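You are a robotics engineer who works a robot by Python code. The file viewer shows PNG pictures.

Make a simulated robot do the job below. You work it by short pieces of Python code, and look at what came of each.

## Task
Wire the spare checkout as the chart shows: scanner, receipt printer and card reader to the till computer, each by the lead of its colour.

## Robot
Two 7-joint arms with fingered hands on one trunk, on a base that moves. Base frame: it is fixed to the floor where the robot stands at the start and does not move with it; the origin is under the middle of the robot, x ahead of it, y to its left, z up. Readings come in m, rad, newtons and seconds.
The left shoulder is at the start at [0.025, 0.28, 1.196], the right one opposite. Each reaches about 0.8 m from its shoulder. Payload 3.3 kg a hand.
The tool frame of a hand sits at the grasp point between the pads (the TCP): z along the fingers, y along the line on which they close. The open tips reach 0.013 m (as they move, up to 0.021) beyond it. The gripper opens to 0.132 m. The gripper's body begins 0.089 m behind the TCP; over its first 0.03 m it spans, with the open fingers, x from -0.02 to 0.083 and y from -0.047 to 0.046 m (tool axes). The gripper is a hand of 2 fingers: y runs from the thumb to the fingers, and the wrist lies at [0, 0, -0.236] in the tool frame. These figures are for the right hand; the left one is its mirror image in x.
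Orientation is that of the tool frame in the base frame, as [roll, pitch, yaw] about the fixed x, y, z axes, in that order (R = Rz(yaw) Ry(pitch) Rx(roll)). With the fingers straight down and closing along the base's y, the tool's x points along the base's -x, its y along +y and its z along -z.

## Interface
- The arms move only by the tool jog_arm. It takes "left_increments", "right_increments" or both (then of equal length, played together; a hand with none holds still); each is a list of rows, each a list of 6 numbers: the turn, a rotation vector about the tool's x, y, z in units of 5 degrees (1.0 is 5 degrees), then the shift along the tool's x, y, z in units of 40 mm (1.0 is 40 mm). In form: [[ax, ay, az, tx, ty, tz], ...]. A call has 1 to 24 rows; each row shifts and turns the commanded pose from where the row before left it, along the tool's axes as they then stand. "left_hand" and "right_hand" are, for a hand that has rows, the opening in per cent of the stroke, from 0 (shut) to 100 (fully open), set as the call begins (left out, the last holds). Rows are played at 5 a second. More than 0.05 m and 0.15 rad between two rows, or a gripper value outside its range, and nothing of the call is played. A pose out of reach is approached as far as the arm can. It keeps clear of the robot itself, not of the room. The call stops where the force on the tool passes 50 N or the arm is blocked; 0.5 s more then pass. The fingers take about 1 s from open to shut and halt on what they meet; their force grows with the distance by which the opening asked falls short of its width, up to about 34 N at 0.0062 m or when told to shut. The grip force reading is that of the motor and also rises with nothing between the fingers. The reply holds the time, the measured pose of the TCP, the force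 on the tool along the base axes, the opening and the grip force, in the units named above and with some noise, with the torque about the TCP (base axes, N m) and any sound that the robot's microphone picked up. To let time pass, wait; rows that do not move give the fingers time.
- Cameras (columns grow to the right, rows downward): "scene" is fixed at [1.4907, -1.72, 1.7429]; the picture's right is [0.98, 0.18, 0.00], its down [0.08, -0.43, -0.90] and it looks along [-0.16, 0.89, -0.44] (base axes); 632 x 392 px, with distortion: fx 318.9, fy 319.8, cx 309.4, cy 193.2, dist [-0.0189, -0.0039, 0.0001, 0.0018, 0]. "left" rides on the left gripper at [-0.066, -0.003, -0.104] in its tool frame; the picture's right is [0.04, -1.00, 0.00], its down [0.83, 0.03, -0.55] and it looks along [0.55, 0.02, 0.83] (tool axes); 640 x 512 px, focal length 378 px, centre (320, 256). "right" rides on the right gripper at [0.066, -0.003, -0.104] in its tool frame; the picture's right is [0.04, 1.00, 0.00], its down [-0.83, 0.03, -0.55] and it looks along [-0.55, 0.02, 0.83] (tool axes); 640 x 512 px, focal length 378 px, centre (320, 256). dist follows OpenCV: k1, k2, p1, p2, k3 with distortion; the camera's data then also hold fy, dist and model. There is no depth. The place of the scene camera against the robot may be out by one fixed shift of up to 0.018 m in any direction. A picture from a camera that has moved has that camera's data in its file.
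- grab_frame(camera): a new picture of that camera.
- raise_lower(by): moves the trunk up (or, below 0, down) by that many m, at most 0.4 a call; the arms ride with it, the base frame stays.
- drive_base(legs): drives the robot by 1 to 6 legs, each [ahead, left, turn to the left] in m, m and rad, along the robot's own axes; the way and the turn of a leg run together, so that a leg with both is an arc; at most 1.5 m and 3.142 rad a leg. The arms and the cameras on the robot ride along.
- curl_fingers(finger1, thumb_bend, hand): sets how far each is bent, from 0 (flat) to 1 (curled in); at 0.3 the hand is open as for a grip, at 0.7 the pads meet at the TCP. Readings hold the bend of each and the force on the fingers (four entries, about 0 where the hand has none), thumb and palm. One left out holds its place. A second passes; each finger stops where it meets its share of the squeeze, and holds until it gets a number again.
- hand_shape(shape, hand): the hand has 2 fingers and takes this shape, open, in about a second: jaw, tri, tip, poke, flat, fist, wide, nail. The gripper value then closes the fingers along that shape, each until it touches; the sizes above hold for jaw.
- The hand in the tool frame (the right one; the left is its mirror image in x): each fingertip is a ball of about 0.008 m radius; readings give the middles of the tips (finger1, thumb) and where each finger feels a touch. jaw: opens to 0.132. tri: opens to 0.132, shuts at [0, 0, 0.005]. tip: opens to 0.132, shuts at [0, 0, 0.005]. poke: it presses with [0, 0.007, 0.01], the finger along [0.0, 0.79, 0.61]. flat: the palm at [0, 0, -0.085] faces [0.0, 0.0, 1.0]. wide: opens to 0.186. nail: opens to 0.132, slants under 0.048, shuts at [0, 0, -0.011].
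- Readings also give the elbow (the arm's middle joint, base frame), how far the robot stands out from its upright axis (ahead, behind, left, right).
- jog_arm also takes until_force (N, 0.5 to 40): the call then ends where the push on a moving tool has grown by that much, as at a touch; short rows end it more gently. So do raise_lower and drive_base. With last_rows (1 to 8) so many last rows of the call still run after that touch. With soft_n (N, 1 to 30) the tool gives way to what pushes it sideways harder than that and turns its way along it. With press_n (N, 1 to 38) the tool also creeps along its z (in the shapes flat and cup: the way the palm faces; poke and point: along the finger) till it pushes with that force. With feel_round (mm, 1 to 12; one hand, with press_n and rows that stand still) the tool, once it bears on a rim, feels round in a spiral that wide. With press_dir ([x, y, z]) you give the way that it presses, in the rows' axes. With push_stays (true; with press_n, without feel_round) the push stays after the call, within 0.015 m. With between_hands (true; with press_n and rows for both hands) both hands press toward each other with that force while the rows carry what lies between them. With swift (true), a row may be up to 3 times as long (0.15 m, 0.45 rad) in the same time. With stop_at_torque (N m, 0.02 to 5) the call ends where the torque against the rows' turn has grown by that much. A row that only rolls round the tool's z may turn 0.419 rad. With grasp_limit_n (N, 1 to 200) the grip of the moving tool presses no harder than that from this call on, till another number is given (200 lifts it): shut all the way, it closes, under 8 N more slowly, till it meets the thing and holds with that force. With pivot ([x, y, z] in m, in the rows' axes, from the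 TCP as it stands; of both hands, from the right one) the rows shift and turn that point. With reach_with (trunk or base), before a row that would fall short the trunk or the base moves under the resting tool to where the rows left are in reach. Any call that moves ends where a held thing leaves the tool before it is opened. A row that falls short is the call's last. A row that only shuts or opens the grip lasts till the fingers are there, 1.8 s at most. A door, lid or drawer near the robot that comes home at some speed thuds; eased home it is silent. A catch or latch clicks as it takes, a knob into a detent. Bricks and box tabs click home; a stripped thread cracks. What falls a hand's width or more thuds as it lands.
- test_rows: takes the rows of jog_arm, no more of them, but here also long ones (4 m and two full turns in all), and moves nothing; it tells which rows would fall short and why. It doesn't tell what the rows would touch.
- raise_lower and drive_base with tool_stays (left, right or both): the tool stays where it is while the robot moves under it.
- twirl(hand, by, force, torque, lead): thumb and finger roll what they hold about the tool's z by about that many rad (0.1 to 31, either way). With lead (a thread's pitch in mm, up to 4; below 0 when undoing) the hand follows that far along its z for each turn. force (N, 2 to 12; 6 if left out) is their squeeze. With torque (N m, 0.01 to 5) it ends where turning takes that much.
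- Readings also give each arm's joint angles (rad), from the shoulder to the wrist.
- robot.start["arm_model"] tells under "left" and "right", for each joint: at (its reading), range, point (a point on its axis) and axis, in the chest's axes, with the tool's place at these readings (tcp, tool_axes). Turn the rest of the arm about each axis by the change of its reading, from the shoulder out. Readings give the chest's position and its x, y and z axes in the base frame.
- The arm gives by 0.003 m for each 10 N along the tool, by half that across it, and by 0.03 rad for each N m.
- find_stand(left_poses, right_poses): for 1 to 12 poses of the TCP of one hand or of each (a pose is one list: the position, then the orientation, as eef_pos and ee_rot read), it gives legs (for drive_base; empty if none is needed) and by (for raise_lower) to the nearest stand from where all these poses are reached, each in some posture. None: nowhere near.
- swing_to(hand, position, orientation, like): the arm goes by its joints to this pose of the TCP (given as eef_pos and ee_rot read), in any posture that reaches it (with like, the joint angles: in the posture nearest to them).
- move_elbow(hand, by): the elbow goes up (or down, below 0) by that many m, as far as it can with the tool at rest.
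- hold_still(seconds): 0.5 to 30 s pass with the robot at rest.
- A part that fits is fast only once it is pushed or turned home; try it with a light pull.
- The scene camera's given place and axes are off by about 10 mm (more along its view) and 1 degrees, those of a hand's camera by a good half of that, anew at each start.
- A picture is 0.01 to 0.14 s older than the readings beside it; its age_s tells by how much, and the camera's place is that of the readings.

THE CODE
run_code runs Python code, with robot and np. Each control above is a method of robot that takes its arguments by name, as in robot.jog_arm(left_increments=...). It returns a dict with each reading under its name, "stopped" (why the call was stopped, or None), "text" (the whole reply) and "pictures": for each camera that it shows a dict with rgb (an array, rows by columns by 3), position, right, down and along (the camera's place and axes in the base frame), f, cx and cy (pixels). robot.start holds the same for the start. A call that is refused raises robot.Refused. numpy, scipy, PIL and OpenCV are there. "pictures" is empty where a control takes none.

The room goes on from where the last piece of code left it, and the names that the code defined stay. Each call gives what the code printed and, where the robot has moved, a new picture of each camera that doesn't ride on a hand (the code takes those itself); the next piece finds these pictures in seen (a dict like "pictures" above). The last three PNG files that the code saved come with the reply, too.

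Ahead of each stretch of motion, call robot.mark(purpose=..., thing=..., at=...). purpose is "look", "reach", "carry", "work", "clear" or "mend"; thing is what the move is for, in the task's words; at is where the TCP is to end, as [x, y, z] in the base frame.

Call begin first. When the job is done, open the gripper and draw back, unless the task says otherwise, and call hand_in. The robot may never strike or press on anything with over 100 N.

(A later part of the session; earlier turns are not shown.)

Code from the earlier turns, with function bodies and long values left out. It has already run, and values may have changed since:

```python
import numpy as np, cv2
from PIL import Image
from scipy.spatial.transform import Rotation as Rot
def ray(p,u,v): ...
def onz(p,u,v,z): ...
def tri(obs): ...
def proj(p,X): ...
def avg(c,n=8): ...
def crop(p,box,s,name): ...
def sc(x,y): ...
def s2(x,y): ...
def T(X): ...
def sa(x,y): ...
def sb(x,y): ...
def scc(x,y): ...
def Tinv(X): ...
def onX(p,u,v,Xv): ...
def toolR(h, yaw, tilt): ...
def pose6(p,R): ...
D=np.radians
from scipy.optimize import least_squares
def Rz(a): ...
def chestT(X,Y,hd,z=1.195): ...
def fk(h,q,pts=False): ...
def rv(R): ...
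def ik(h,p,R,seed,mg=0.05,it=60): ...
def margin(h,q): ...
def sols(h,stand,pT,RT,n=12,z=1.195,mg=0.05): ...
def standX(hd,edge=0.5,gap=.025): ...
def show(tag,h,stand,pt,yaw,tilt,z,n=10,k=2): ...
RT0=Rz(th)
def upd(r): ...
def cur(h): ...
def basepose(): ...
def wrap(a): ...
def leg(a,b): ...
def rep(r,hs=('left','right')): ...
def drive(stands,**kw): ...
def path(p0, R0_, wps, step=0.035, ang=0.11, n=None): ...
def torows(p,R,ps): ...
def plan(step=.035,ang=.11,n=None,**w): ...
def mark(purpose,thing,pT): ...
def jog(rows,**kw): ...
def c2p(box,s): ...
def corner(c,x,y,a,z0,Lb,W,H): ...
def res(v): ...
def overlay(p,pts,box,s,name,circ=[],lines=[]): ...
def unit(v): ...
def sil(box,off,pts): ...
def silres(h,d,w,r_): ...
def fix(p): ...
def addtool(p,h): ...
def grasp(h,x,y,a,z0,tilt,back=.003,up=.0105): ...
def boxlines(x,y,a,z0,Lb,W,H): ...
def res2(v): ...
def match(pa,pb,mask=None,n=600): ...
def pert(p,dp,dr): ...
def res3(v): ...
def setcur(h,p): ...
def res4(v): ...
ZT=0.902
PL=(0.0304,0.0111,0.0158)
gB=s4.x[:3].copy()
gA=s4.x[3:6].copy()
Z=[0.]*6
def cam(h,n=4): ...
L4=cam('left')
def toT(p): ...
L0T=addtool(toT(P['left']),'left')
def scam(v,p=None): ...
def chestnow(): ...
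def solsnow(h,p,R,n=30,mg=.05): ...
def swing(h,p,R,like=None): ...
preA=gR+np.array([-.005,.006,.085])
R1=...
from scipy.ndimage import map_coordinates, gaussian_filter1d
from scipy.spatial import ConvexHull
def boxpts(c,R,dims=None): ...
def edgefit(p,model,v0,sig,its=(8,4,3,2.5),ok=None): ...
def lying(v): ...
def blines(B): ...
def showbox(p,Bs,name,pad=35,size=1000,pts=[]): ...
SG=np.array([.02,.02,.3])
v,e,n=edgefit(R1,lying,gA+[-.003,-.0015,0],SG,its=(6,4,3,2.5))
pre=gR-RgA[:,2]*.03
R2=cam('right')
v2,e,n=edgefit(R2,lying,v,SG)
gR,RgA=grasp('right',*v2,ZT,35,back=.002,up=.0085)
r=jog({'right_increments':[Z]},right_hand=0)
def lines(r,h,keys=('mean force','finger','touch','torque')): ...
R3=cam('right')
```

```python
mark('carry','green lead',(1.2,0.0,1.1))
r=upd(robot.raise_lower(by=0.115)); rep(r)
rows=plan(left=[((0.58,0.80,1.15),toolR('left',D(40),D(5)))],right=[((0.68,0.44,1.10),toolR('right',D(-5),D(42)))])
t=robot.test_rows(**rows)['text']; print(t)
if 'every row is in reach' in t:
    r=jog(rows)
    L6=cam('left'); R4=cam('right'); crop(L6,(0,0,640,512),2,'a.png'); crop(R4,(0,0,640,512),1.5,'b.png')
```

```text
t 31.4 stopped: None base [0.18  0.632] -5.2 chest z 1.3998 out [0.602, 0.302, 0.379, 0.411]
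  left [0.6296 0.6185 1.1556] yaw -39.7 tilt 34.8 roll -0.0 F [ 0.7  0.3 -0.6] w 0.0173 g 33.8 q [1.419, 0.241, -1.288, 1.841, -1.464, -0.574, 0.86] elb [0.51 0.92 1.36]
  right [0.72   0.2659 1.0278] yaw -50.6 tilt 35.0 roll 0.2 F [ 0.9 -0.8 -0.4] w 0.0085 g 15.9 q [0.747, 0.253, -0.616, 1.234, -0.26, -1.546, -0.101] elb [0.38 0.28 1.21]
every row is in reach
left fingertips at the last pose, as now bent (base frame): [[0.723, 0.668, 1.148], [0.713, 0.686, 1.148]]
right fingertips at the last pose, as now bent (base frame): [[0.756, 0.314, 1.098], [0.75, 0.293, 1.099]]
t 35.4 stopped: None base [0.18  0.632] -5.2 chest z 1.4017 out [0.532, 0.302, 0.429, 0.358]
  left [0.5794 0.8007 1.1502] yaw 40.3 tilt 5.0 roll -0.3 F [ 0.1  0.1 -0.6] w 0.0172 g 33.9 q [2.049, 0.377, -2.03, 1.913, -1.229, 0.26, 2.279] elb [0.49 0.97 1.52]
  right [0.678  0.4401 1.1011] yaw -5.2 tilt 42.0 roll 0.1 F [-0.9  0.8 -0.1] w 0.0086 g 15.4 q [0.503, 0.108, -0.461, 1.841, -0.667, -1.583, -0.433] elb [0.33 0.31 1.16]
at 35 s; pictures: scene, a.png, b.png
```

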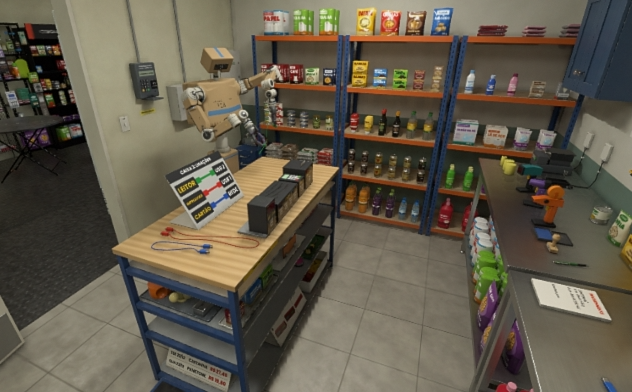

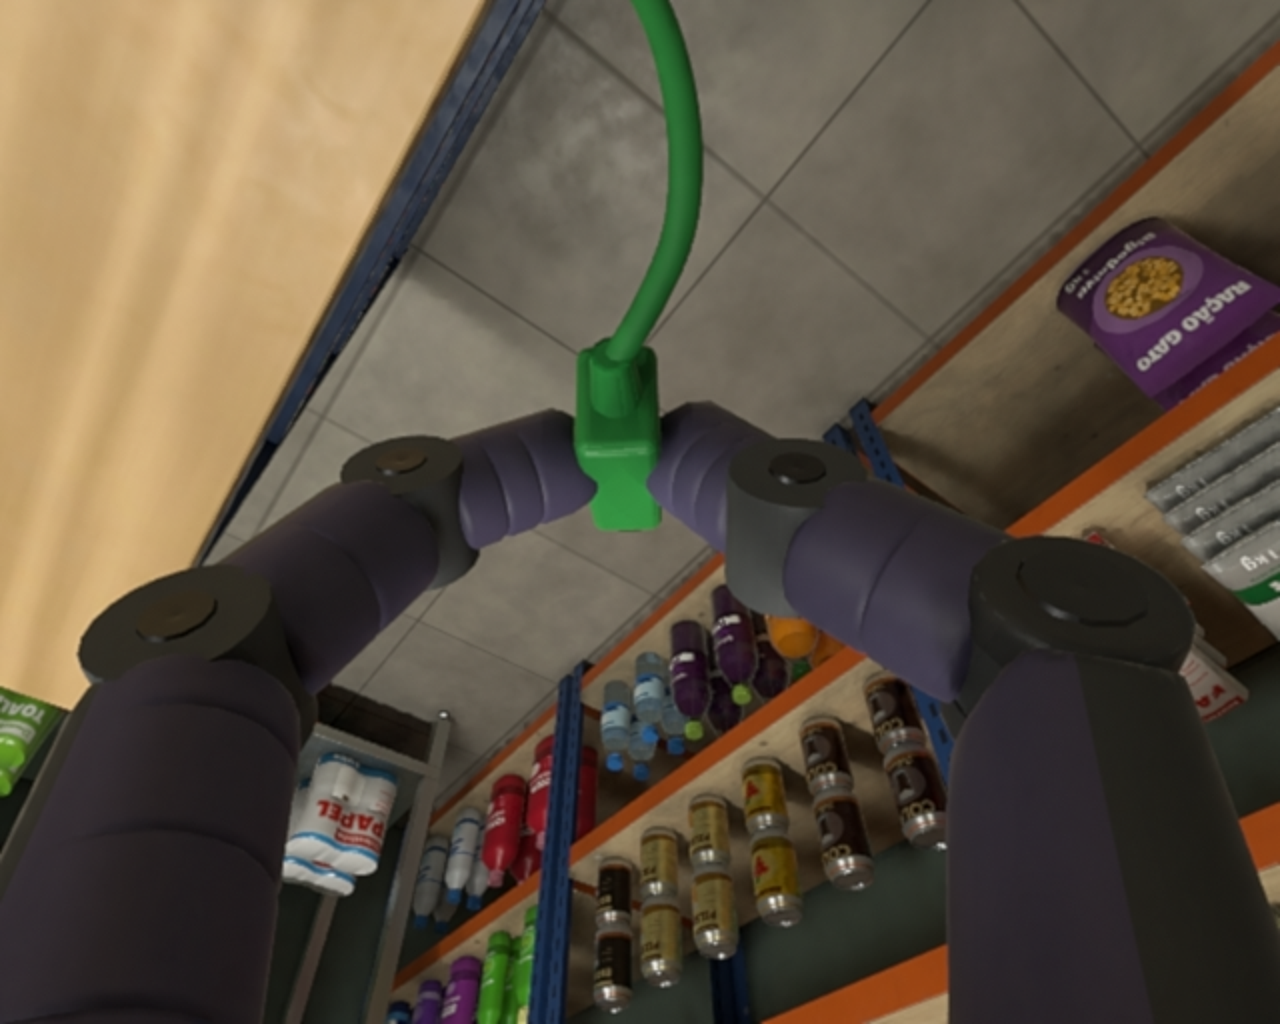

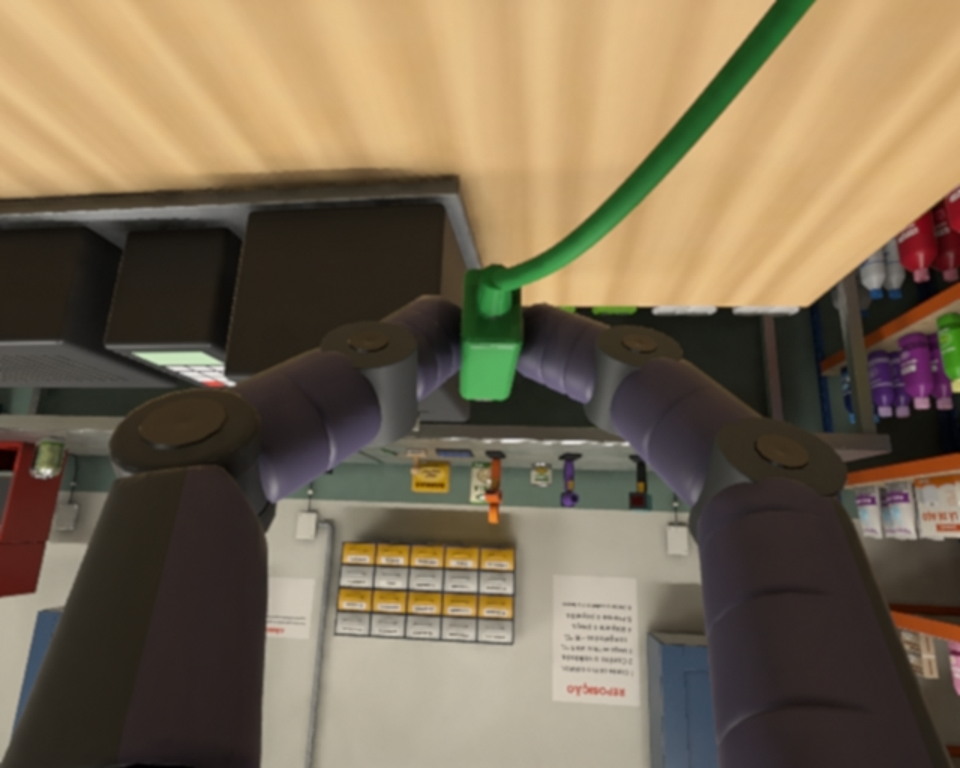

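```python
for n,u,z in [('shelf foot',(860,402),0),('shelf foot',(832,428),0),('shelf foot',(575,672),0),('counter foot',(443,714),0),('table end',(488,0),ZT),('table end',(200,555),ZT),('table leg',(545,5),0),('low shelf',(1275,35),.1)]:
    print(n,onz(L6,u[0]/2,u[1]/2,z))
for n,u,z in [('corner',(810,305),ZT),('edge',(560,307),ZT),('plate',(458,178),ZT)]: print(n,onz(R4,u[0]/1.5,u[1]/1.5,z))
def foot(x,y,a):
    pts=[]
    for sx,sy,a0 in [(1,1,0),(-1,1,90),(-1,-1,180),(1,-1,270)]:
        for t in np.radians(np.linspace(a0,a0+90,7)): pts.append([sx*(.28-.05)+.05*np.cos(t),sy*(.255-.05)+.05*np.sin(t)])
    pts=np.array(pts); pts=np.concatenate([pts*(1-t)+np.roll(pts,-1,0)*t for t in np.linspace(0,.9,10)])
    return pts@Rz(a)[:2,:2].T+[x,y]
OBS={'table':(.505,1.16,-.645,.72),'shelf':(-.5,3,1.50,2),'counter':(2.13,3,-2,1.36),'trolley':(.62,1.15,-1.45,-.66),'dustpan':(-.6,-.18,.42,.78)}
def clear(stands,a=None):
    a=a or basepose()
    for b in stands:
        l=leg(a,b); m={k:9 for k in OBS}
        for t in np.linspace(0,1,25):
            w=l[2]*t; d=Rz(a[2]+w/2)@np.array([l[0]*t,l[1]*t,0])*(np.sin(w/2)/(w/2) if abs(w)>1e-6 else 1)
            F=foot(a[0]+d[0],a[1]+d[1],a[2]+w)
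            for k,(x0,x1,y0,y1) in OBS.items():
                dx=np.maximum(x0-F[:,0],F[:,0]-x1);dy=np.maximum(y0-F[:,1],F[:,1]-y1)
                m[k]=min(m[k],np.where((dx<0)&(dy<0),np.maximum(dx,dy),np.hypot(np.maximum(dx,0),np.maximum(dy,0))).min())
        print(np.round(l,2),{k:round(float(x),3) for k,x in m.items() if x<.2}); a=b
route=[(0.14,0.80,D(-15)),(0.50,1.11,D(-90)),(1.2,1.11,D(-90)),(1.62,0.70,D(-180)),(1.66,-0.08,D(-180))]
clear(route)
```

```text
shelf foot [ 0.8375  1.5372 -0.    ]
shelf foot [ 0.9095  1.5379 -0.    ]
shelf foot [1.8025 1.557  0.    ]
counter foot [2.1552 1.3774 0.    ]
table end [0.5799 0.7355 0.902 ]
table end [0.924  0.7417 0.902 ]
table leg [0.6799 0.7263 0.    ]
low shelf [0.1177 1.4894 0.1   ]
corner [1.1284 0.7459 0.902 ]
edge [1.1387 0.491  0.902 ]
plate [0.9069 0.4029 0.902 ]
[-0.07  0.16 -0.17] {'table': 0.037, 'dustpan': -0.005}
[-0.03  0.51 -1.31] {'table': 0.095, 'shelf': 0.084, 'dustpan': -0.007}
[0.  0.7 0. ] {'table': 0.11, 'shelf': 0.11}
[-0.01  0.65 -1.57] {'table': 0.11, 'shelf': 0.077}
[-0.04  0.78  0.  ] {'table': 0.18, 'counter': 0.19}
at 35 s; pictures: none, as the robot has not moved
```

```python
OBS['table']=(.5,1.16,-.645,.745); OBS['shelf']=(-.5,3,1.495,2)
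print(onz(L0T,125,152,.03),onz(L0T,205,165,.03),onz(L0T,135,143,.03))
route=[(0.185,0.97,D(-8)),(0.52,1.12,D(-90)),(1.25,1.12,D(-90)),(1.66,0.62,D(-180)),(1.70,-0.10,D(-180))]
clear(route)
r=drive(route)
L7=cam('left'); R5=cam('right'); crop(L7,(0,0,640,512),1.5,'a.png'); crop(R5,(0,0,640,512),2,'b.png')
```

```text
[-0.2099  0.7317  0.03  ] [-0.2165  0.4531  0.03  ] [-0.172   0.6928  0.03  ]
[-0.03  0.34 -0.05] {'table': 0.03, 'dustpan': 0.058}
[ 0.12  0.38 -1.43] {'table': 0.065, 'shelf': 0.019, 'dustpan': 0.06}
[0.   0.73 0.  ] {'table': 0.095, 'shelf': 0.095}
[ 0.07  0.71 -1.57] {'table': 0.095, 'shelf': 0.077, 'counter': 0.146}
[-0.04  0.72  0.  ] {'counter': 0.15}
t 52.5 stopped: None base [ 1.696 -0.086] 178.8 chest z 1.4007 out [0.532, 0.298, 0.429, 0.357]
  left [ 1.3121 -0.2864  1.1493] yaw -135.4 tilt 4.9 roll -0.2 F [-0.1 -0.3 -0.3] w 0.0172 g 33.9 q [2.049, 0.377, -2.03, 1.913, -1.229, 0.26, 2.279] elb [ 1.41 -0.45  1.52]
  right [1.1837 0.0669 1.101 ] yaw 179.6 tilt 41.9 roll 0.0 F [ 0.4 -0.6  0.2] w 0.0092 g 15.3 q [0.497, 0.103, -0.449, 1.841, -0.672, -1.583, -0.447] elb [1.52 0.21 1.16]
at 53 s; pictures: scene, a.png, b.png
```

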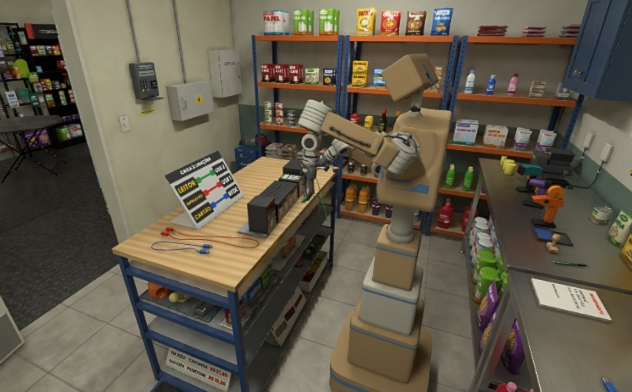

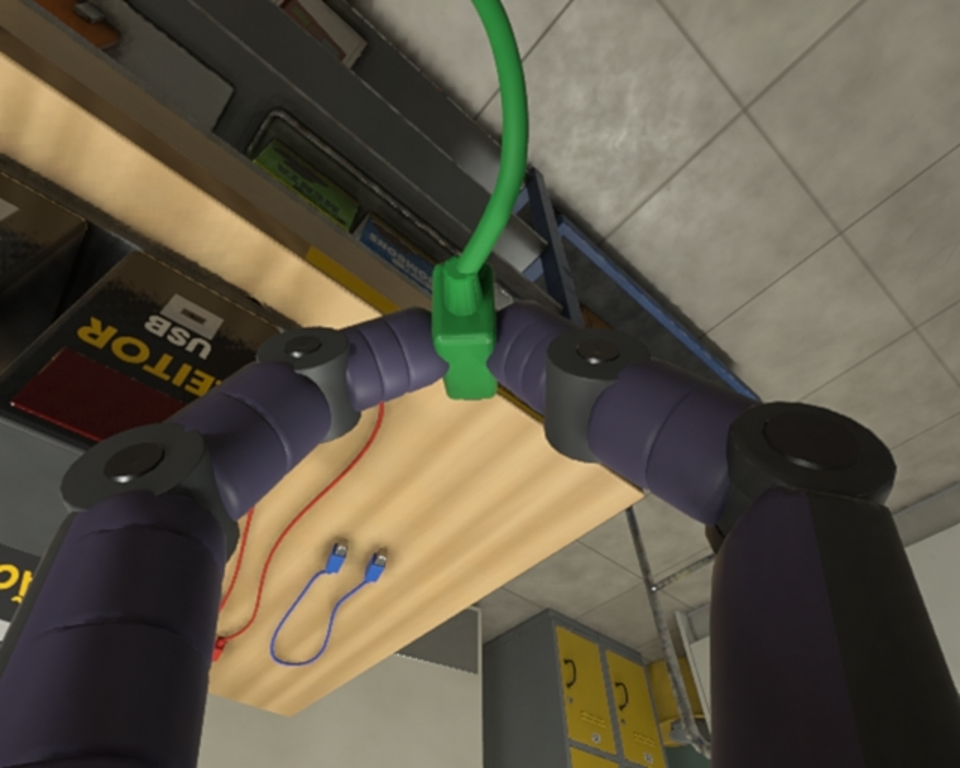

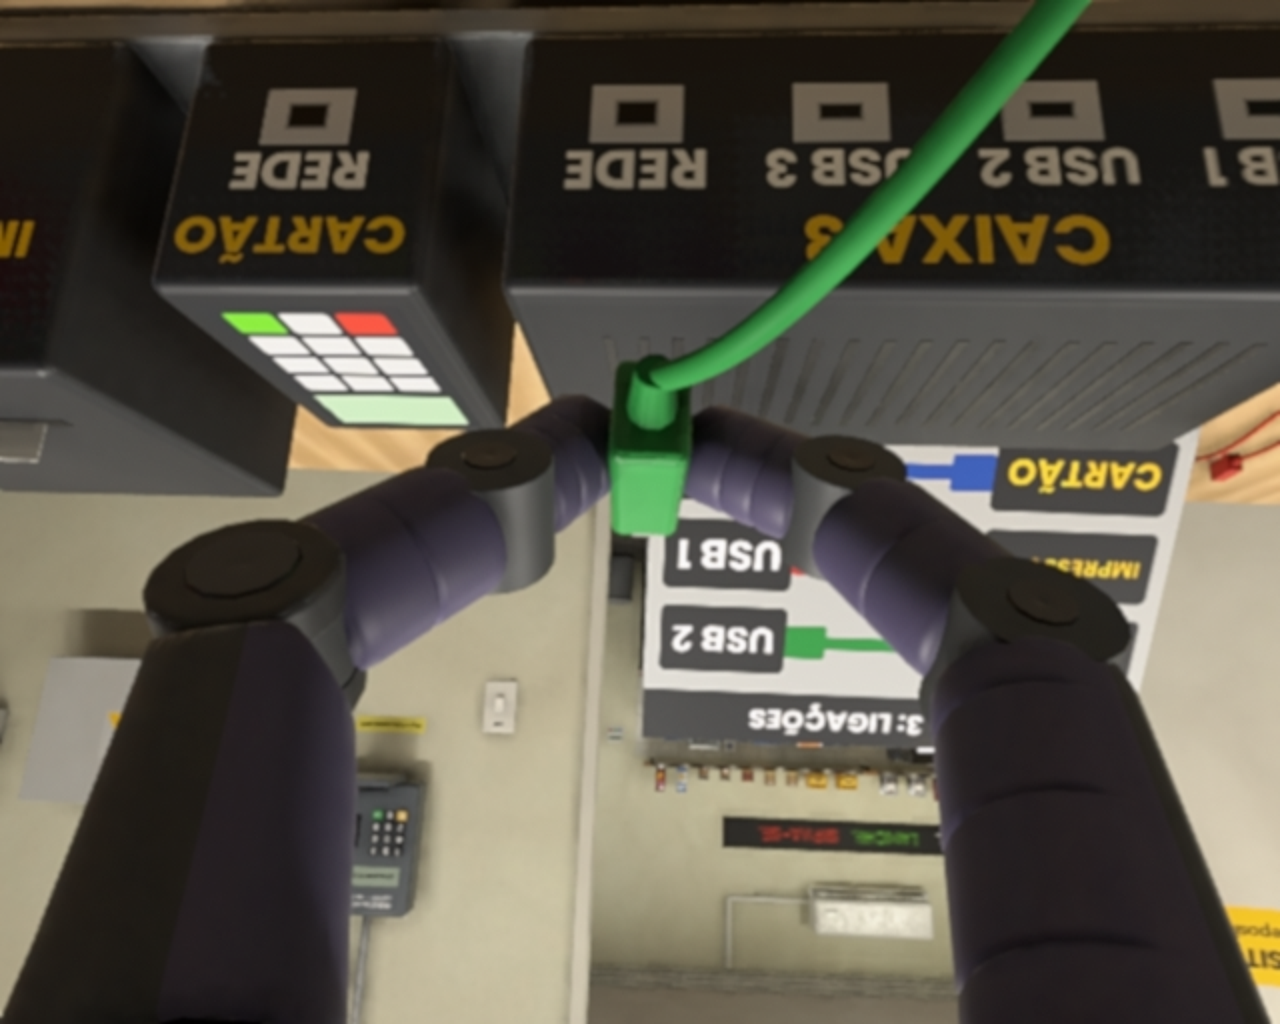

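```python
crop(R5,(100,20,420,110),4.5,'a.png'); crop(R5,(380,20,640,110),5.5,'b.png'); 
im=Image.new('RGB',(1400,700))
im.paste(Image.fromarray(L7['rgb']).crop((80,180,170,270)).resize((700,700),Image.BICUBIC).rotate(180),(0,0))
im.paste(Image.fromarray(L7['rgb']).crop((205,345,275,415)).resize((700,700),Image.BICUBIC).rotate(180),(700,0)); im.save('c.png')
def intool(p,u,v,x):
    o,d=ray(p,u,v); t,R=p['tool']; o=R.T@(o-t); d=R.T@d; return o+d*(x-o[0])/d[0]
for u in [(488,456),(850,458),(428,465),(905,465),(240,566),(1042,603),(146,598),(1128,632),(0,990),(1255,1020)]: print('R',u,intool(R5,u[0]/2,u[1]/2,.011))
for u in [(400,460),(800,467),(342,472),(868,475),(177,615),(1085,590),(78,645),(1195,625)]: print('L',u,intool(L6,u[0]/2,u[1]/2,-.011))
print('edge',onz(R5,100,7,ZT),onz(R5,500,5,ZT),onz(L7,0,36,ZT),onz(L7,428,330,ZT))
print('pc bottom',onz(R5,265,19,ZT+.008),onz(R5,630,15,ZT+.008),'scan bottom',onz(L7,90,168,ZT+.008),onz(L7,190,222,ZT+.008))
```

```text
R (488, 456) [ 0.011  -0.0218 -0.0178]
R (850, 458) [ 0.011   0.026  -0.0141]
R (428, 465) [ 0.011  -0.0288 -0.0207]
R (905, 465) [ 0.011   0.0331 -0.0154]
R (240, 566) [ 0.011  -0.0426 -0.0423]
R (1042, 603) [ 0.011   0.0392 -0.0432]
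R (146, 598) [ 0.011  -0.0491 -0.0476]
R (1128, 632) [ 0.011   0.0461 -0.0471]
R (0, 990) [ 0.011  -0.039  -0.0819]
R (1255, 1020) [ 0.011   0.035  -0.0818]
L (400, 460) [-0.011   0.0261 -0.0147]
L (800, 467) [-0.011  -0.0226 -0.02  ]
L (342, 472) [-0.011   0.0326 -0.0172]
L (868, 475) [-0.011  -0.0299 -0.0224]
L (177, 615) [-0.011   0.0396 -0.0431]
L (1085, 590) [-0.011  -0.0441 -0.0437]
L (78, 645) [-0.011   0.0467 -0.0468]
L (1195, 625) [-0.011  -0.0508 -0.0487]
edge [1.0751 0.2298 0.902 ] [ 1.0917 -0.0509  0.902 ] [ 1.1596 -0.0937  0.902 ] [ 1.1674 -0.6231  0.902 ]
pc bottom [1.0791 0.1109 0.91  ] [ 1.0959 -0.1363  0.91  ] scan bottom [ 1.1024 -0.1907  0.91  ] [ 1.1118 -0.2918  0.91  ]
at 53 s; pictures: a.png, b.png, c.png
```

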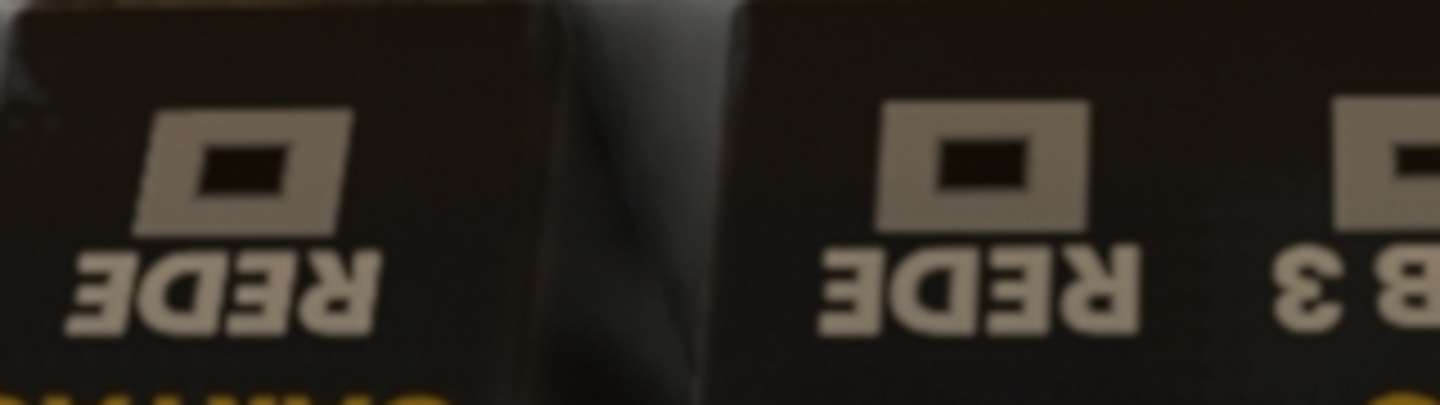

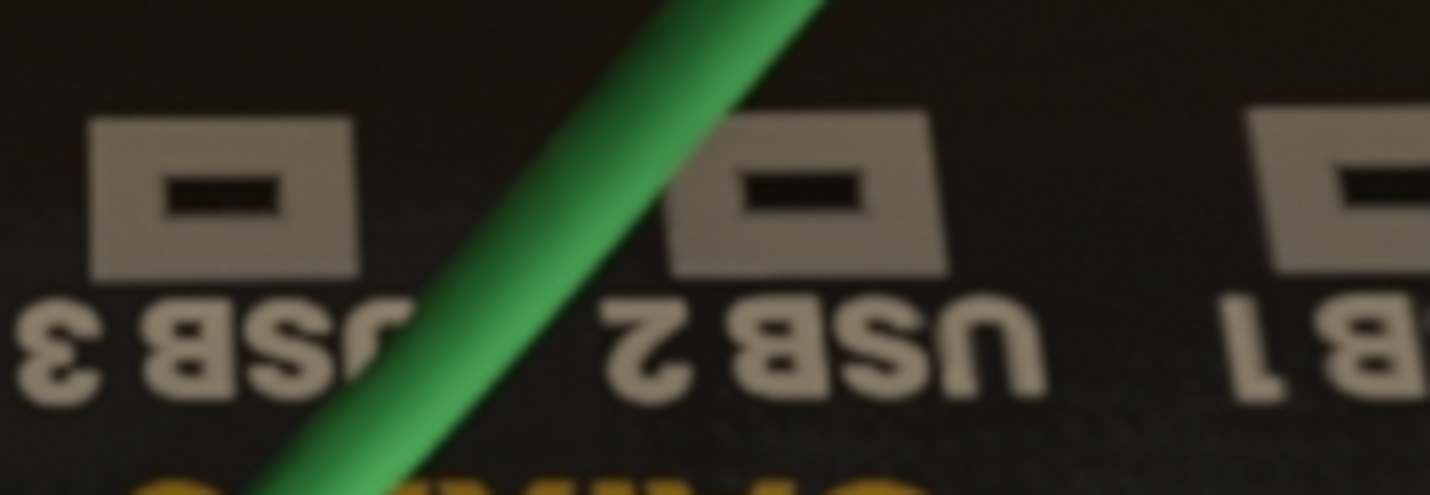

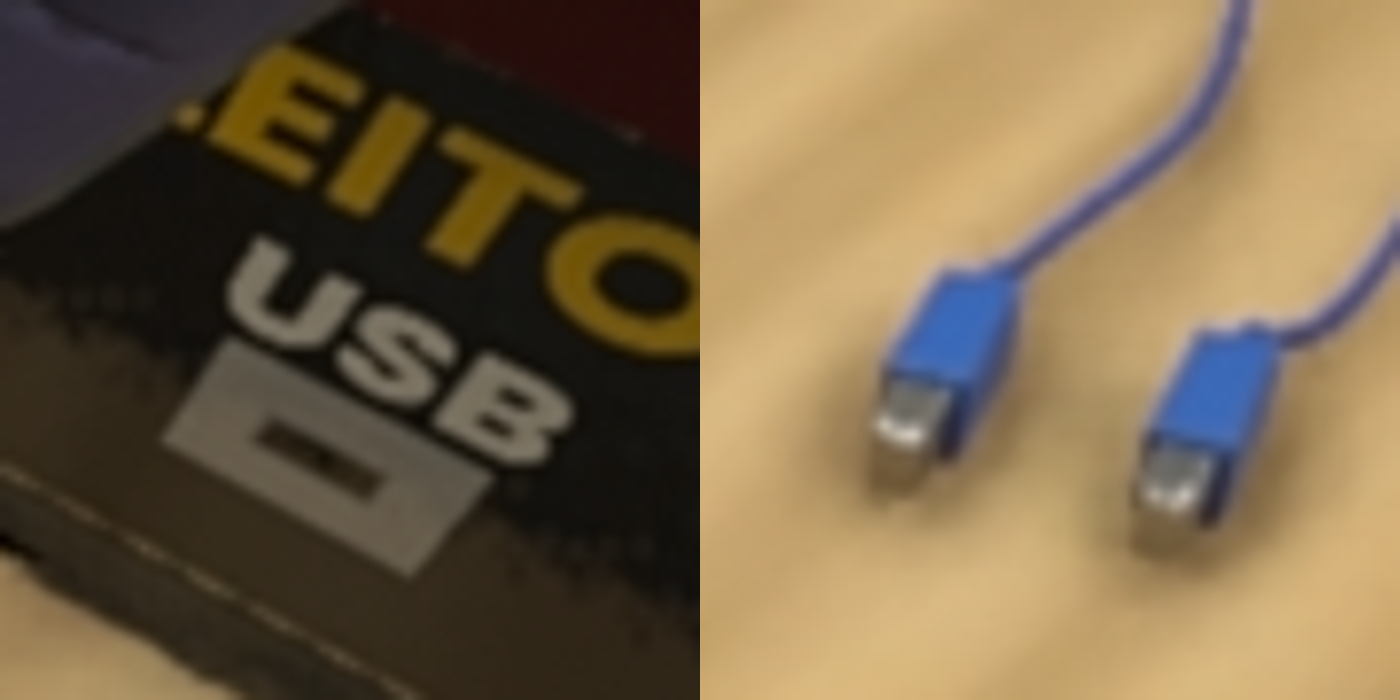

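```python
def onplane(p,u,v,P0,n):
    o,d=ray(p,u,v); return o+d*((P0-o)@n)/(d@n)
FA=D(4.0); FN=np.array([np.cos(FA),np.sin(FA),0]); FP=np.array([1.0959,-0.1363,0.91])
fa=c2p((100,20),4.5); fb=c2p((380,20),5.5)
for n,f,q in [('card',fa,[(155,109),(354,108),(335,237),(131,237)]),('card hole',fa,[(203,144),(289,144),(283,197),(196,197)]),('rede',fa,[(882,101),(1090,99),(1087,232),(874,232)]),('rede hole',fa,[(939,137),(1029,137),(1028,191),(937,191)]),('usb3',fb,[(87,117),(353,116),(360,278),(90,282)]),('usb3 hole',fb,[(164,175),(281,175),(282,217),(165,218)]),('usb2 hole',fb,[(741,170),(860,169),(864,212),(745,213)]),('usb1',fb,[(1245,106),(1273,273)])]:
    X=np.array([onplane(R5,*f(*u),FP,FN) for u in q]); print(n,X.mean(0),np.ptp(X,axis=0))
fc=lambda x,y:(80+(700-x)/700*90-.5,180+(700-y)/700*90-.5)
for n,q in [('scan',[(225,340),(497,472),(413,578),(160,440)]),('hole',[(272,417),(388,476),(368,502),(251,443)])]:
    X=np.array([onplane(L7,*fc(*u),FP+FN*.003,FN) for u in q]); print(n,X.mean(0),np.ptp(X,axis=0),X)
print('pc top',onplane(R5,253,144,FP,FN),onplane(R5,630,145,FP,FN))
S3=avg('scene',8); crop(S3,(235,100,395,260),7,'a.png')
```

```text
card [1.0733 0.1868 0.9415] [0.0022 0.0319 0.024 ]
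card hole [1.0733 0.1869 0.9412] [0.001  0.0141 0.0099]
rede [1.0813 0.0725 0.9413] [0.0022 0.0319 0.024 ]
rede hole [1.0813 0.0725 0.9411] [0.001  0.0138 0.0099]
usb3 [1.0861 0.0041 0.9413] [0.0023 0.0325 0.0242]
usb3 hole [1.0861 0.004  0.9411] [0.001  0.0142 0.0063]
usb2 hole [ 1.0909 -0.0647  0.941 ] [0.001  0.0141 0.0062]
usb1 [ 1.0946 -0.1175  0.9412] [0.     0.0005 0.0239]
scan [ 1.1061 -0.2386  0.9385] [0.0022 0.0317 0.0241] [[ 1.1072 -0.2544  0.9492]
 [ 1.105  -0.223   0.951 ]
 [ 1.1049 -0.2226  0.927 ]
 [ 1.1072 -0.2544  0.9269]]
hole [ 1.1061 -0.2386  0.9381] [0.001  0.0141 0.0066] [[ 1.1065 -0.2454  0.9409]
 [ 1.1056 -0.2316  0.9414]
 [ 1.1056 -0.2316  0.9355]
 [ 1.1066 -0.2457  0.9347]]
pc top [1.0785 0.1119 1.0084] [ 1.0948 -0.1199  1.008 ]
at 53 s; pictures: a.png
```

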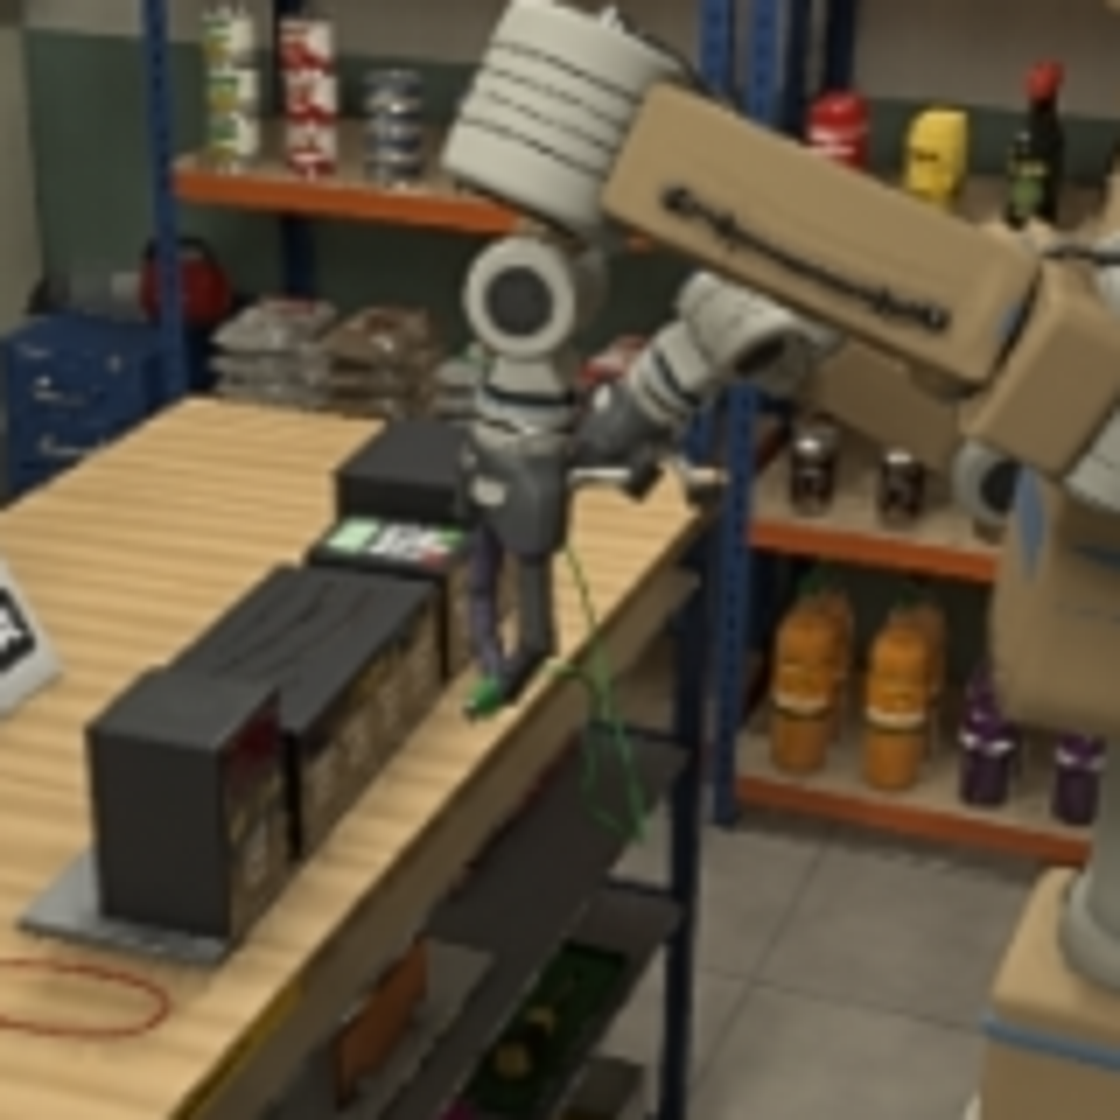

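```python
YAW=184.
for z in [1.33,1.40]:
  for st_ in [(1.56,-0.13,D(184)),(1.62,-0.13,D(184))]:
    for tag,h,pt in [('reg','right',(1.03,0.02,1.02)),('ins','right',(1.11,-0.065,0.945)),('reg','left',(1.04,-0.09,1.02)),('ins','left',(1.125,-0.239,0.945))]:
        s=sols(h,st_,pt,toolR(h,D(YAW),D(28)),14,z)
        s=sorted(s,key=lambda a:a[0][2]); o=[]
        for a in s:
            if all(np.abs(a[0]-b[0]).max()>.45 for b in o): o.append(a)
        print(z,st_[0],tag,h,*[f'{a[0].round(1)} m{margin(h,a[0]):.2f}' for a in o[:3]])
print(onz(R5,253,144,1.008),onz(R5,276,200,1.008),onz(R5,590,220,1.008),onz(R5,500,223,1.008),onz(R5,639,196,1.008))
```

```text
1.33 1.56 reg right [ 1.8  0.3 -2.2  1.7 -0.9 -0.3  1.3] m0.37 [ 1.4  0.4 -1.4  1.6 -1.4 -0.6  1.1] m0.08 [ 0.6 -0.2  0.1  1.6 -1.  -1.8 -0.6] m0.20
1.33 1.56 ins right [ 1.6  0.  -2.1  1.7 -1.  -0.5  1.7] m0.41 [ 1.3  0.1 -1.7  1.6 -1.3 -0.7  1.4] m0.12 [ 0.4 -0.1 -0.4  1.7 -1.2 -1.7 -0. ] m0.32
1.33 1.56 reg left
1.33 1.56 ins left [ 1.6 -0.  -2.1  1.6 -1.1 -0.5  1.7] m0.36 [ 0.4 -0.1 -0.5  1.6 -1.2 -1.7  0. ] m0.30
1.33 1.62 reg right [ 1.8  0.2 -2.2  1.3 -0.8 -0.1  1.1] m0.37 [ 1.4  0.3 -1.5  1.2 -1.2 -0.5  0.8] m0.25 [ 1.   0.1 -0.3  1.1 -1.4 -1.3  0.1] m0.05
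1.33 1.62 ins right [ 1.6  0.  -2.1  1.4 -0.9 -0.4  1.4] m0.43 [ 1.2  0.2 -1.4  1.3 -1.3 -0.8  0.9] m0.20 [ 0.7  0.  -0.6  1.3 -1.2 -1.4  0.3] m0.23
1.33 1.62 reg left
1.33 1.62 ins left [ 1.6 -0.  -2.1  1.3 -1.  -0.4  1.4] m0.36 [ 1.2  0.1 -1.5  1.2 -1.3 -0.8  1. ] m0.20 [ 0.8 -0.  -0.7  1.3 -1.2 -1.4  0.3] m0.27
1.4 1.56 reg right [ 1.7  0.3 -2.2  1.5 -0.8 -0.4  1.2] m0.36 [ 1.2  0.4 -1.5  1.5 -1.2 -0.7  0.9] m0.29 [ 0.8  0.2 -0.6  1.4 -1.4 -1.2  0.3] m0.07
1.4 1.56 ins right [ 1.4  0.  -2.1  1.5 -0.9 -0.6  1.4] m0.44 [ 0.9  0.2 -1.4  1.4 -1.1 -1.1  0.8] m0.34 [ 0.6  0.2 -0.9  1.5 -0.8 -1.3  0.2] m0.57
1.4 1.56 reg left
1.4 1.56 ins left [ 1.4 -0.  -2.1  1.4 -1.  -0.6  1.4] m0.39 [ 0.9  0.1 -1.4  1.4 -1.1 -1.1  0.9] m0.32 [ 0.6  0.1 -1.   1.5 -0.9 -1.3  0.2] m0.54
1.4 1.62 reg right [ 1.6  0.2 -2.2  1.2 -0.8 -0.2  1.1] m0.37 [ 1.3  0.3 -1.5  1.1 -1.  -0.5  0.6] m0.45 [ 1.   0.3 -0.9  1.1 -1.1 -0.9  0.2] m0.38
1.4 1.62 ins right [ 1.4  0.  -2.1  1.2 -0.8 -0.5  1.2] m0.41 [ 1.   0.1 -1.4  1.2 -0.9 -0.9  0.6] m0.52 [ 0.7  0.1 -0.9  1.2 -0.6 -1.2 -0.1] m0.51
1.4 1.62 reg left
1.4 1.62 ins left [ 1.4 -0.1 -2.1  1.1 -0.9 -0.4  1.2] m0.34 [ 1.   0.1 -1.4  1.1 -0.9 -0.9  0.6] m0.47 [ 0.7  0.1 -0.9  1.2 -0.6 -1.2 -0.1] m0.46
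[1.0779 0.112  1.008 ] [0.9871 0.1052 1.008 ] [ 0.9687 -0.1866  1.008 ] [ 0.9516 -0.11    1.008 ] [ 1.0242 -0.1857  1.008 ]
at 53 s; pictures: none, as the robot has not moved
```

```python
def inhand(p,v0,ok=None,sig=(.003,.003,.003,.08,.08,.08),dims=None):
    t,R=p['tool']; h=p['h']; R00=toolR(h,0,D(v0['tilt'])).T   # plug axes in the tool frame
    mod=lambda v:boxpts(t+R@v[:3],R@R00@Rot.from_rotvec(v[3:]).as_matrix(),dims)
    v,e,n=edgefit(p,mod,np.r_[v0['c'],0,0,0],np.array(sig),ok=ok)
    return v[:3],R00@Rot.from_rotvec(v[3:]).as_matrix(),np.degrees(v[3:]),mod(v),n
PL=(0.0304,0.0115,0.016)
def rel(p,g): t,R=p['tool']; return R.T@(np.r_[g[:2],ZT+.008]-t)
print(rel(fix(L4),gB),rel(R3,v2))
HL=inhand(L7,{'tilt':35,'c':rel(fix(L4),gB)},ok=lambda u:u[1]<215 or u[1]>252); HR=inhand(R5,{'tilt':35,'c':rel(R3,v2)},ok=lambda u:u[1]<205 or u[1]>243)
print(HL[0],HL[2],HL[4],HR[0],HR[2],HR[4])
showbox(L7,[HL[3]],'a.png',size=600); showbox(R5,[HR[3]],'b.png',size=600)
mark('carry','green lead',(1.04,0.03,1.05))
r=drive([(1.60,-0.04,D(183))])
ZP=1.008
wl=[((1.12,-0.17,1.12),toolR('left',D(195),D(25))),((1.035,-0.11,1.05),toolR('left',D(184),D(35)))]
wr=[((1.03,0.035,1.05),toolR('right',D(184),D(35)))]
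rows=plan(left=wl,right=wr); t=robot.test_rows(**rows)['text']; print(t)
```

```text
[ 0.0013 -0.0021  0.0073] [-0.002  -0.001   0.0064]
[ 0.0015 -0.0005  0.0091] [-0.5416 -2.9183  0.1168] 64 [-0.0027 -0.0005  0.0089] [ 0.3467 -3.841   0.2011] 57
t 54.5 stopped: None base [ 1.597 -0.038] 183.1 chest z 1.4008 out [0.533, 0.298, 0.429, 0.357]
  left [ 1.227  -0.2653  1.1501] yaw -131.5 tilt 4.8 roll -0.2 F [-0.4  0.6 -0.9] w 0.0172 g 33.4 q [2.049, 0.375, -2.03, 1.913, -1.229, 0.26, 2.279] elb [ 1.34 -0.42  1.52]
  right [1.0752 0.0773 1.1009] yaw -176.6 tilt 41.9 roll -0.0 F [ 0.  -0.1  0.7] w 0.0092 g 15.2 q [0.499, 0.103, -0.449, 1.841, -0.672, -1.583, -0.447] elb [1.4  0.25 1.16]
every row is in reach
left fingertips at the last pose, as now bent (base frame): [[0.996, -0.293, 1.048], [0.994, -0.314, 1.048]]
right fingertips at the last pose, as now bent (base frame): [[1.015, -0.17, 1.048], [1.017, -0.147, 1.048]]
at 55 s; pictures: scene, a.png, b.png
```

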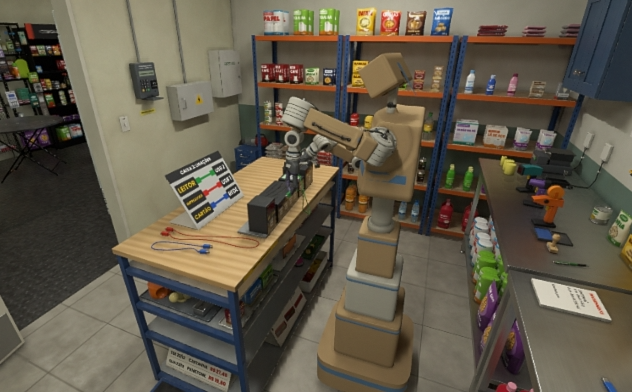

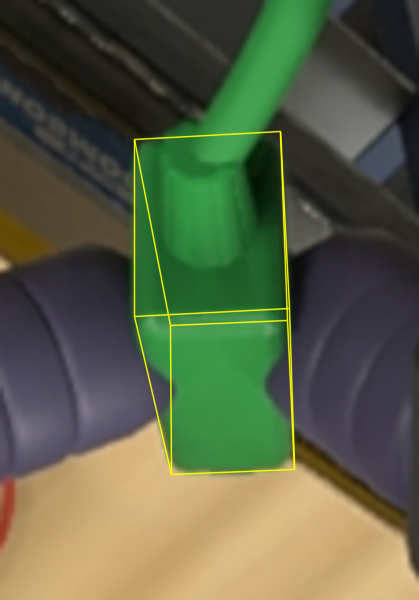

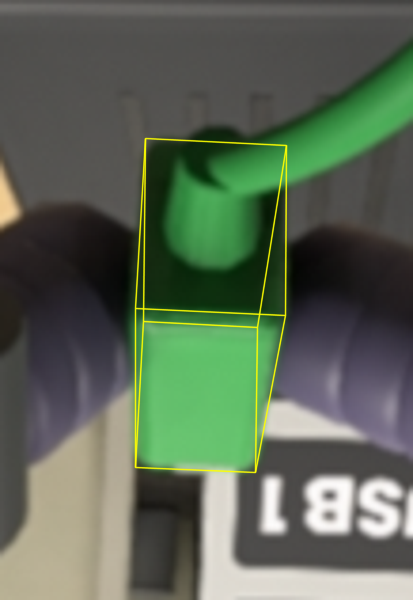

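```python
r=jog(rows)
L8=cam('left'); R6=cam('right'); crop(L8,(0,0,640,512),1.6,'a.png'); crop(R6,(0,0,640,512),1.6,'b.png')
S3=avg('scene',8); crop(S3,(235,120,345,250),8,'c.png')
```

```text
t 57.7 stopped: None base [ 1.597 -0.038] 183.1 chest z 1.4036 out [0.579, 0.298, 0.341, 0.348]
  left [ 1.0366 -0.1088  1.0495] yaw -175.8 tilt 34.8 roll -0.4 F [ 0.3  1.1 -0.6] w 0.0172 g 34.3 q [1.576, -0.209, -2.119, 1.005, -0.941, -0.305, 1.304] elb [ 1.31 -0.25  1.39]
  right [1.03   0.0359 1.0507] yaw -176.1 tilt 35.2 roll 0.0 F [-0.2 -0.   1. ] w 0.0092 g 15.2 q [0.714, 0.054, -0.641, 1.361, -0.552, -1.368, -0.403] elb [1.35 0.23 1.2 ]
at 58 s; pictures: scene, a.png, b.png, c.png
```

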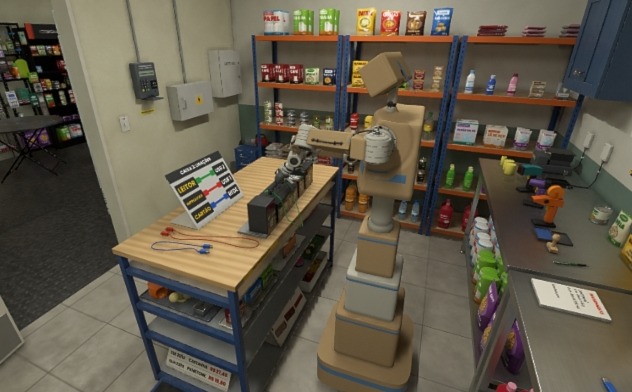

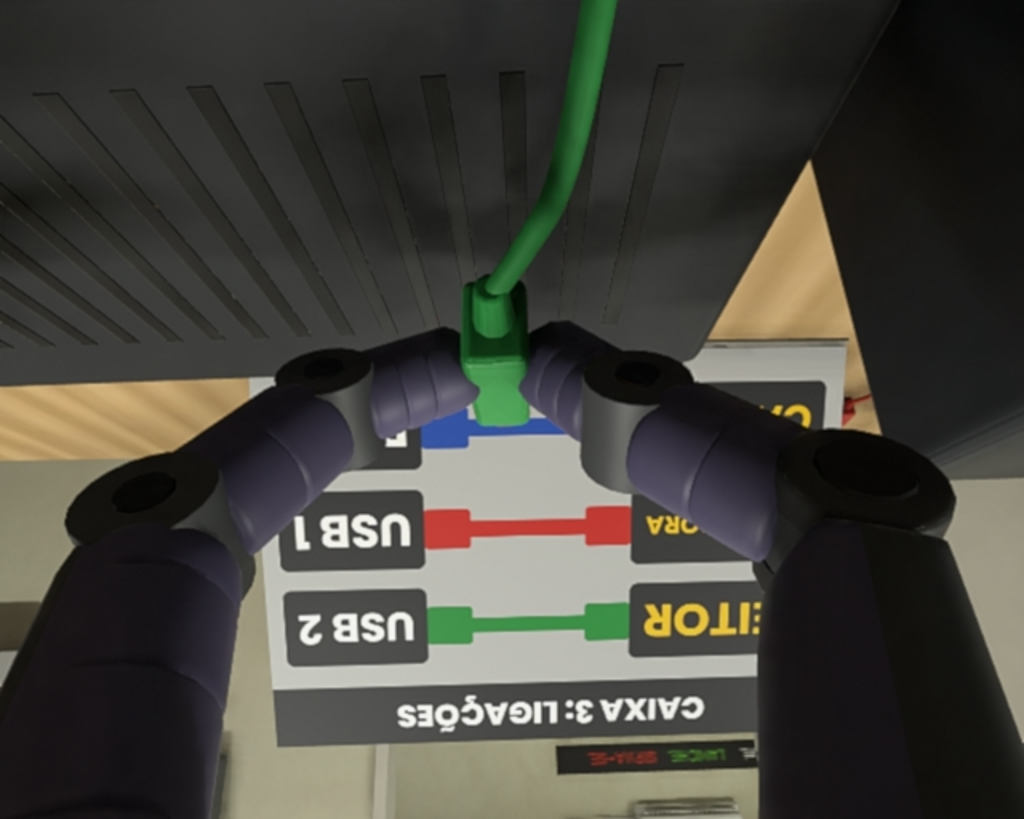

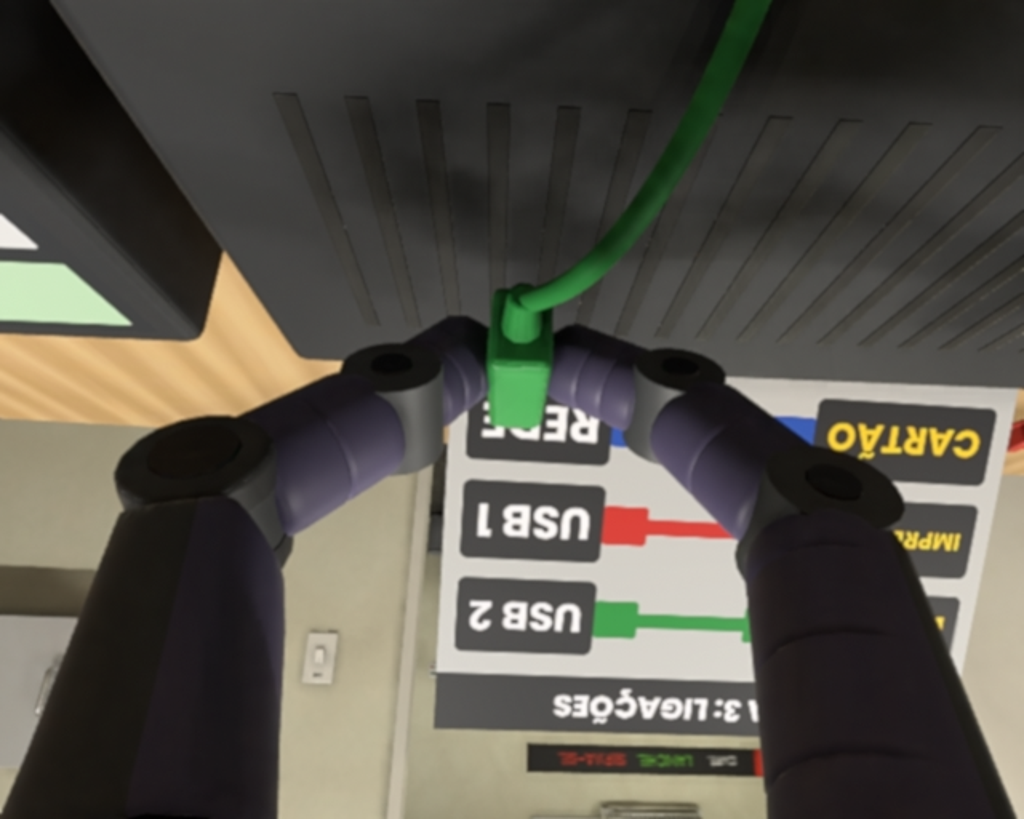

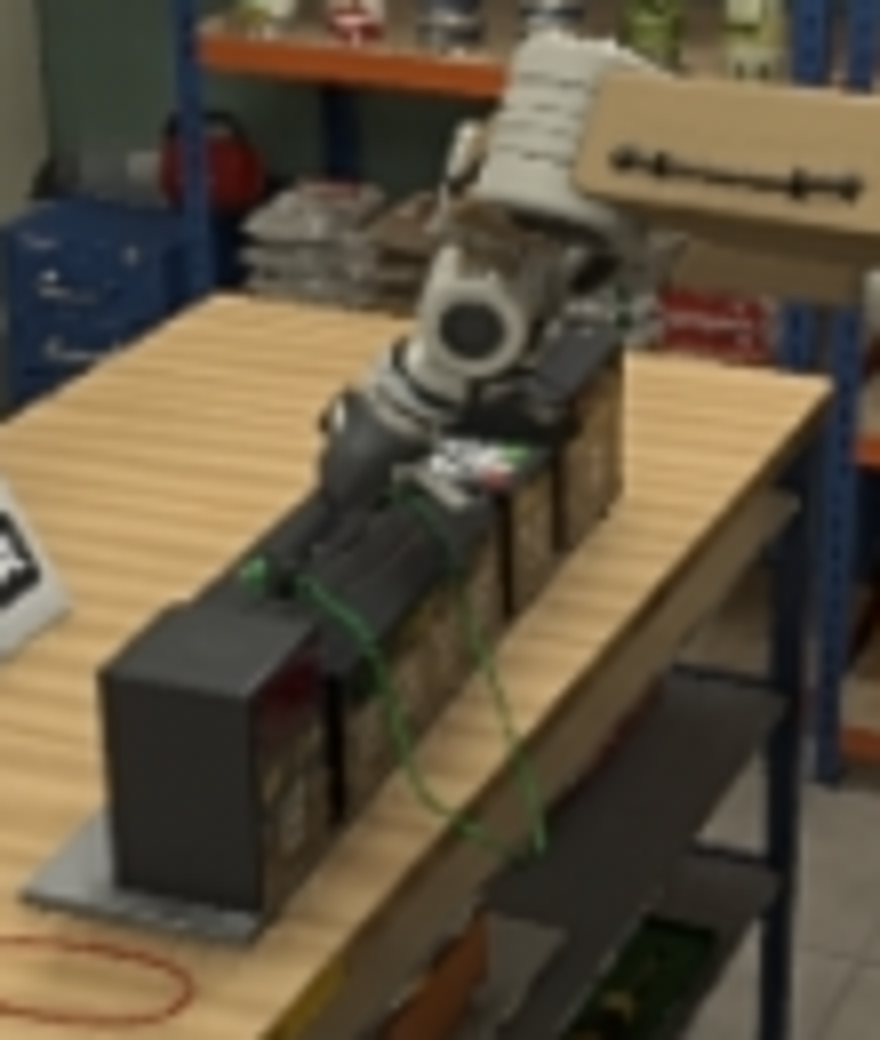

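```python
print('top far',onz(R6,303/1.6,356/1.6,ZP),onz(R6,1020/1.6,388/1.6,ZP),onz(L8,695/1.6,358/1.6,ZP),onz(L8,0,385/1.6,ZP))
print(tri([(R6,286/1.6,94/1.6),(R5,607/2,337/2)]))
p,R=cur('right'); 
mark('carry','green lead',(1.02,0.035,ZP+.013))
tg=np.array([1.02,0.035,ZP+.008]); Rr=toolR('right',D(184),D(35))
rows=plan(right=[(tg+[0,0,.016],Rr)],n=2); rows['right_increments']+=torows(tg+[0,0,.016],Rr,[(tg+[0,0,z],Rr) for z in np.arange(.014,-.003,-.002)])
r=jog(rows,until_force=2.5); lines(r,'right')
R7=cam('right'); crop(R7,(200,100,440,330),4,'a.png')
```

```text
top far [0.9413 0.1032 1.008 ] [ 0.956  -0.1532  1.008 ] [ 0.9614 -0.1778  1.008 ] [0.9444 0.0564 1.008 ]
(array([1.058 , 0.0799, 1.0138]), [0.0003, 0.0003])
t 60.0 stopped: stopped in row 6 (right hand): the force on the tool changed by as much as was asked; the commanded pose now lies on the row's line, as far along as the tool got base [ 1.597 -0.038] 183.1 chest z 1.4036 out [0.589, 0.298, 0.341, 0.351]
  right [1.0195 0.0347 1.0289] yaw -175.5 tilt 34.8 roll -0.0 F [0.7 0.  0.4] w 0.0092 g 20.4 q [0.749, 0.059, -0.703, 1.248, -0.503, -1.271, -0.412] elb [1.35 0.23 1.21]
['right_wrist_torque: [0.01, 0.02, 0.0]', 'right_finger forces: [17.8, 0.1, 0.1, 0.1, 17.7, 0.0]', 'right_fingertips: [[-0.0003, 0.0107, 0.004], [-0.0004, -0.01, 0.0037]]', 'right_touch: [[-0.0002, 0.0057, 0.0039], [0.0005, -0.0053, 0.0041]]']
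at 60 s; pictures: scene, a.png
```

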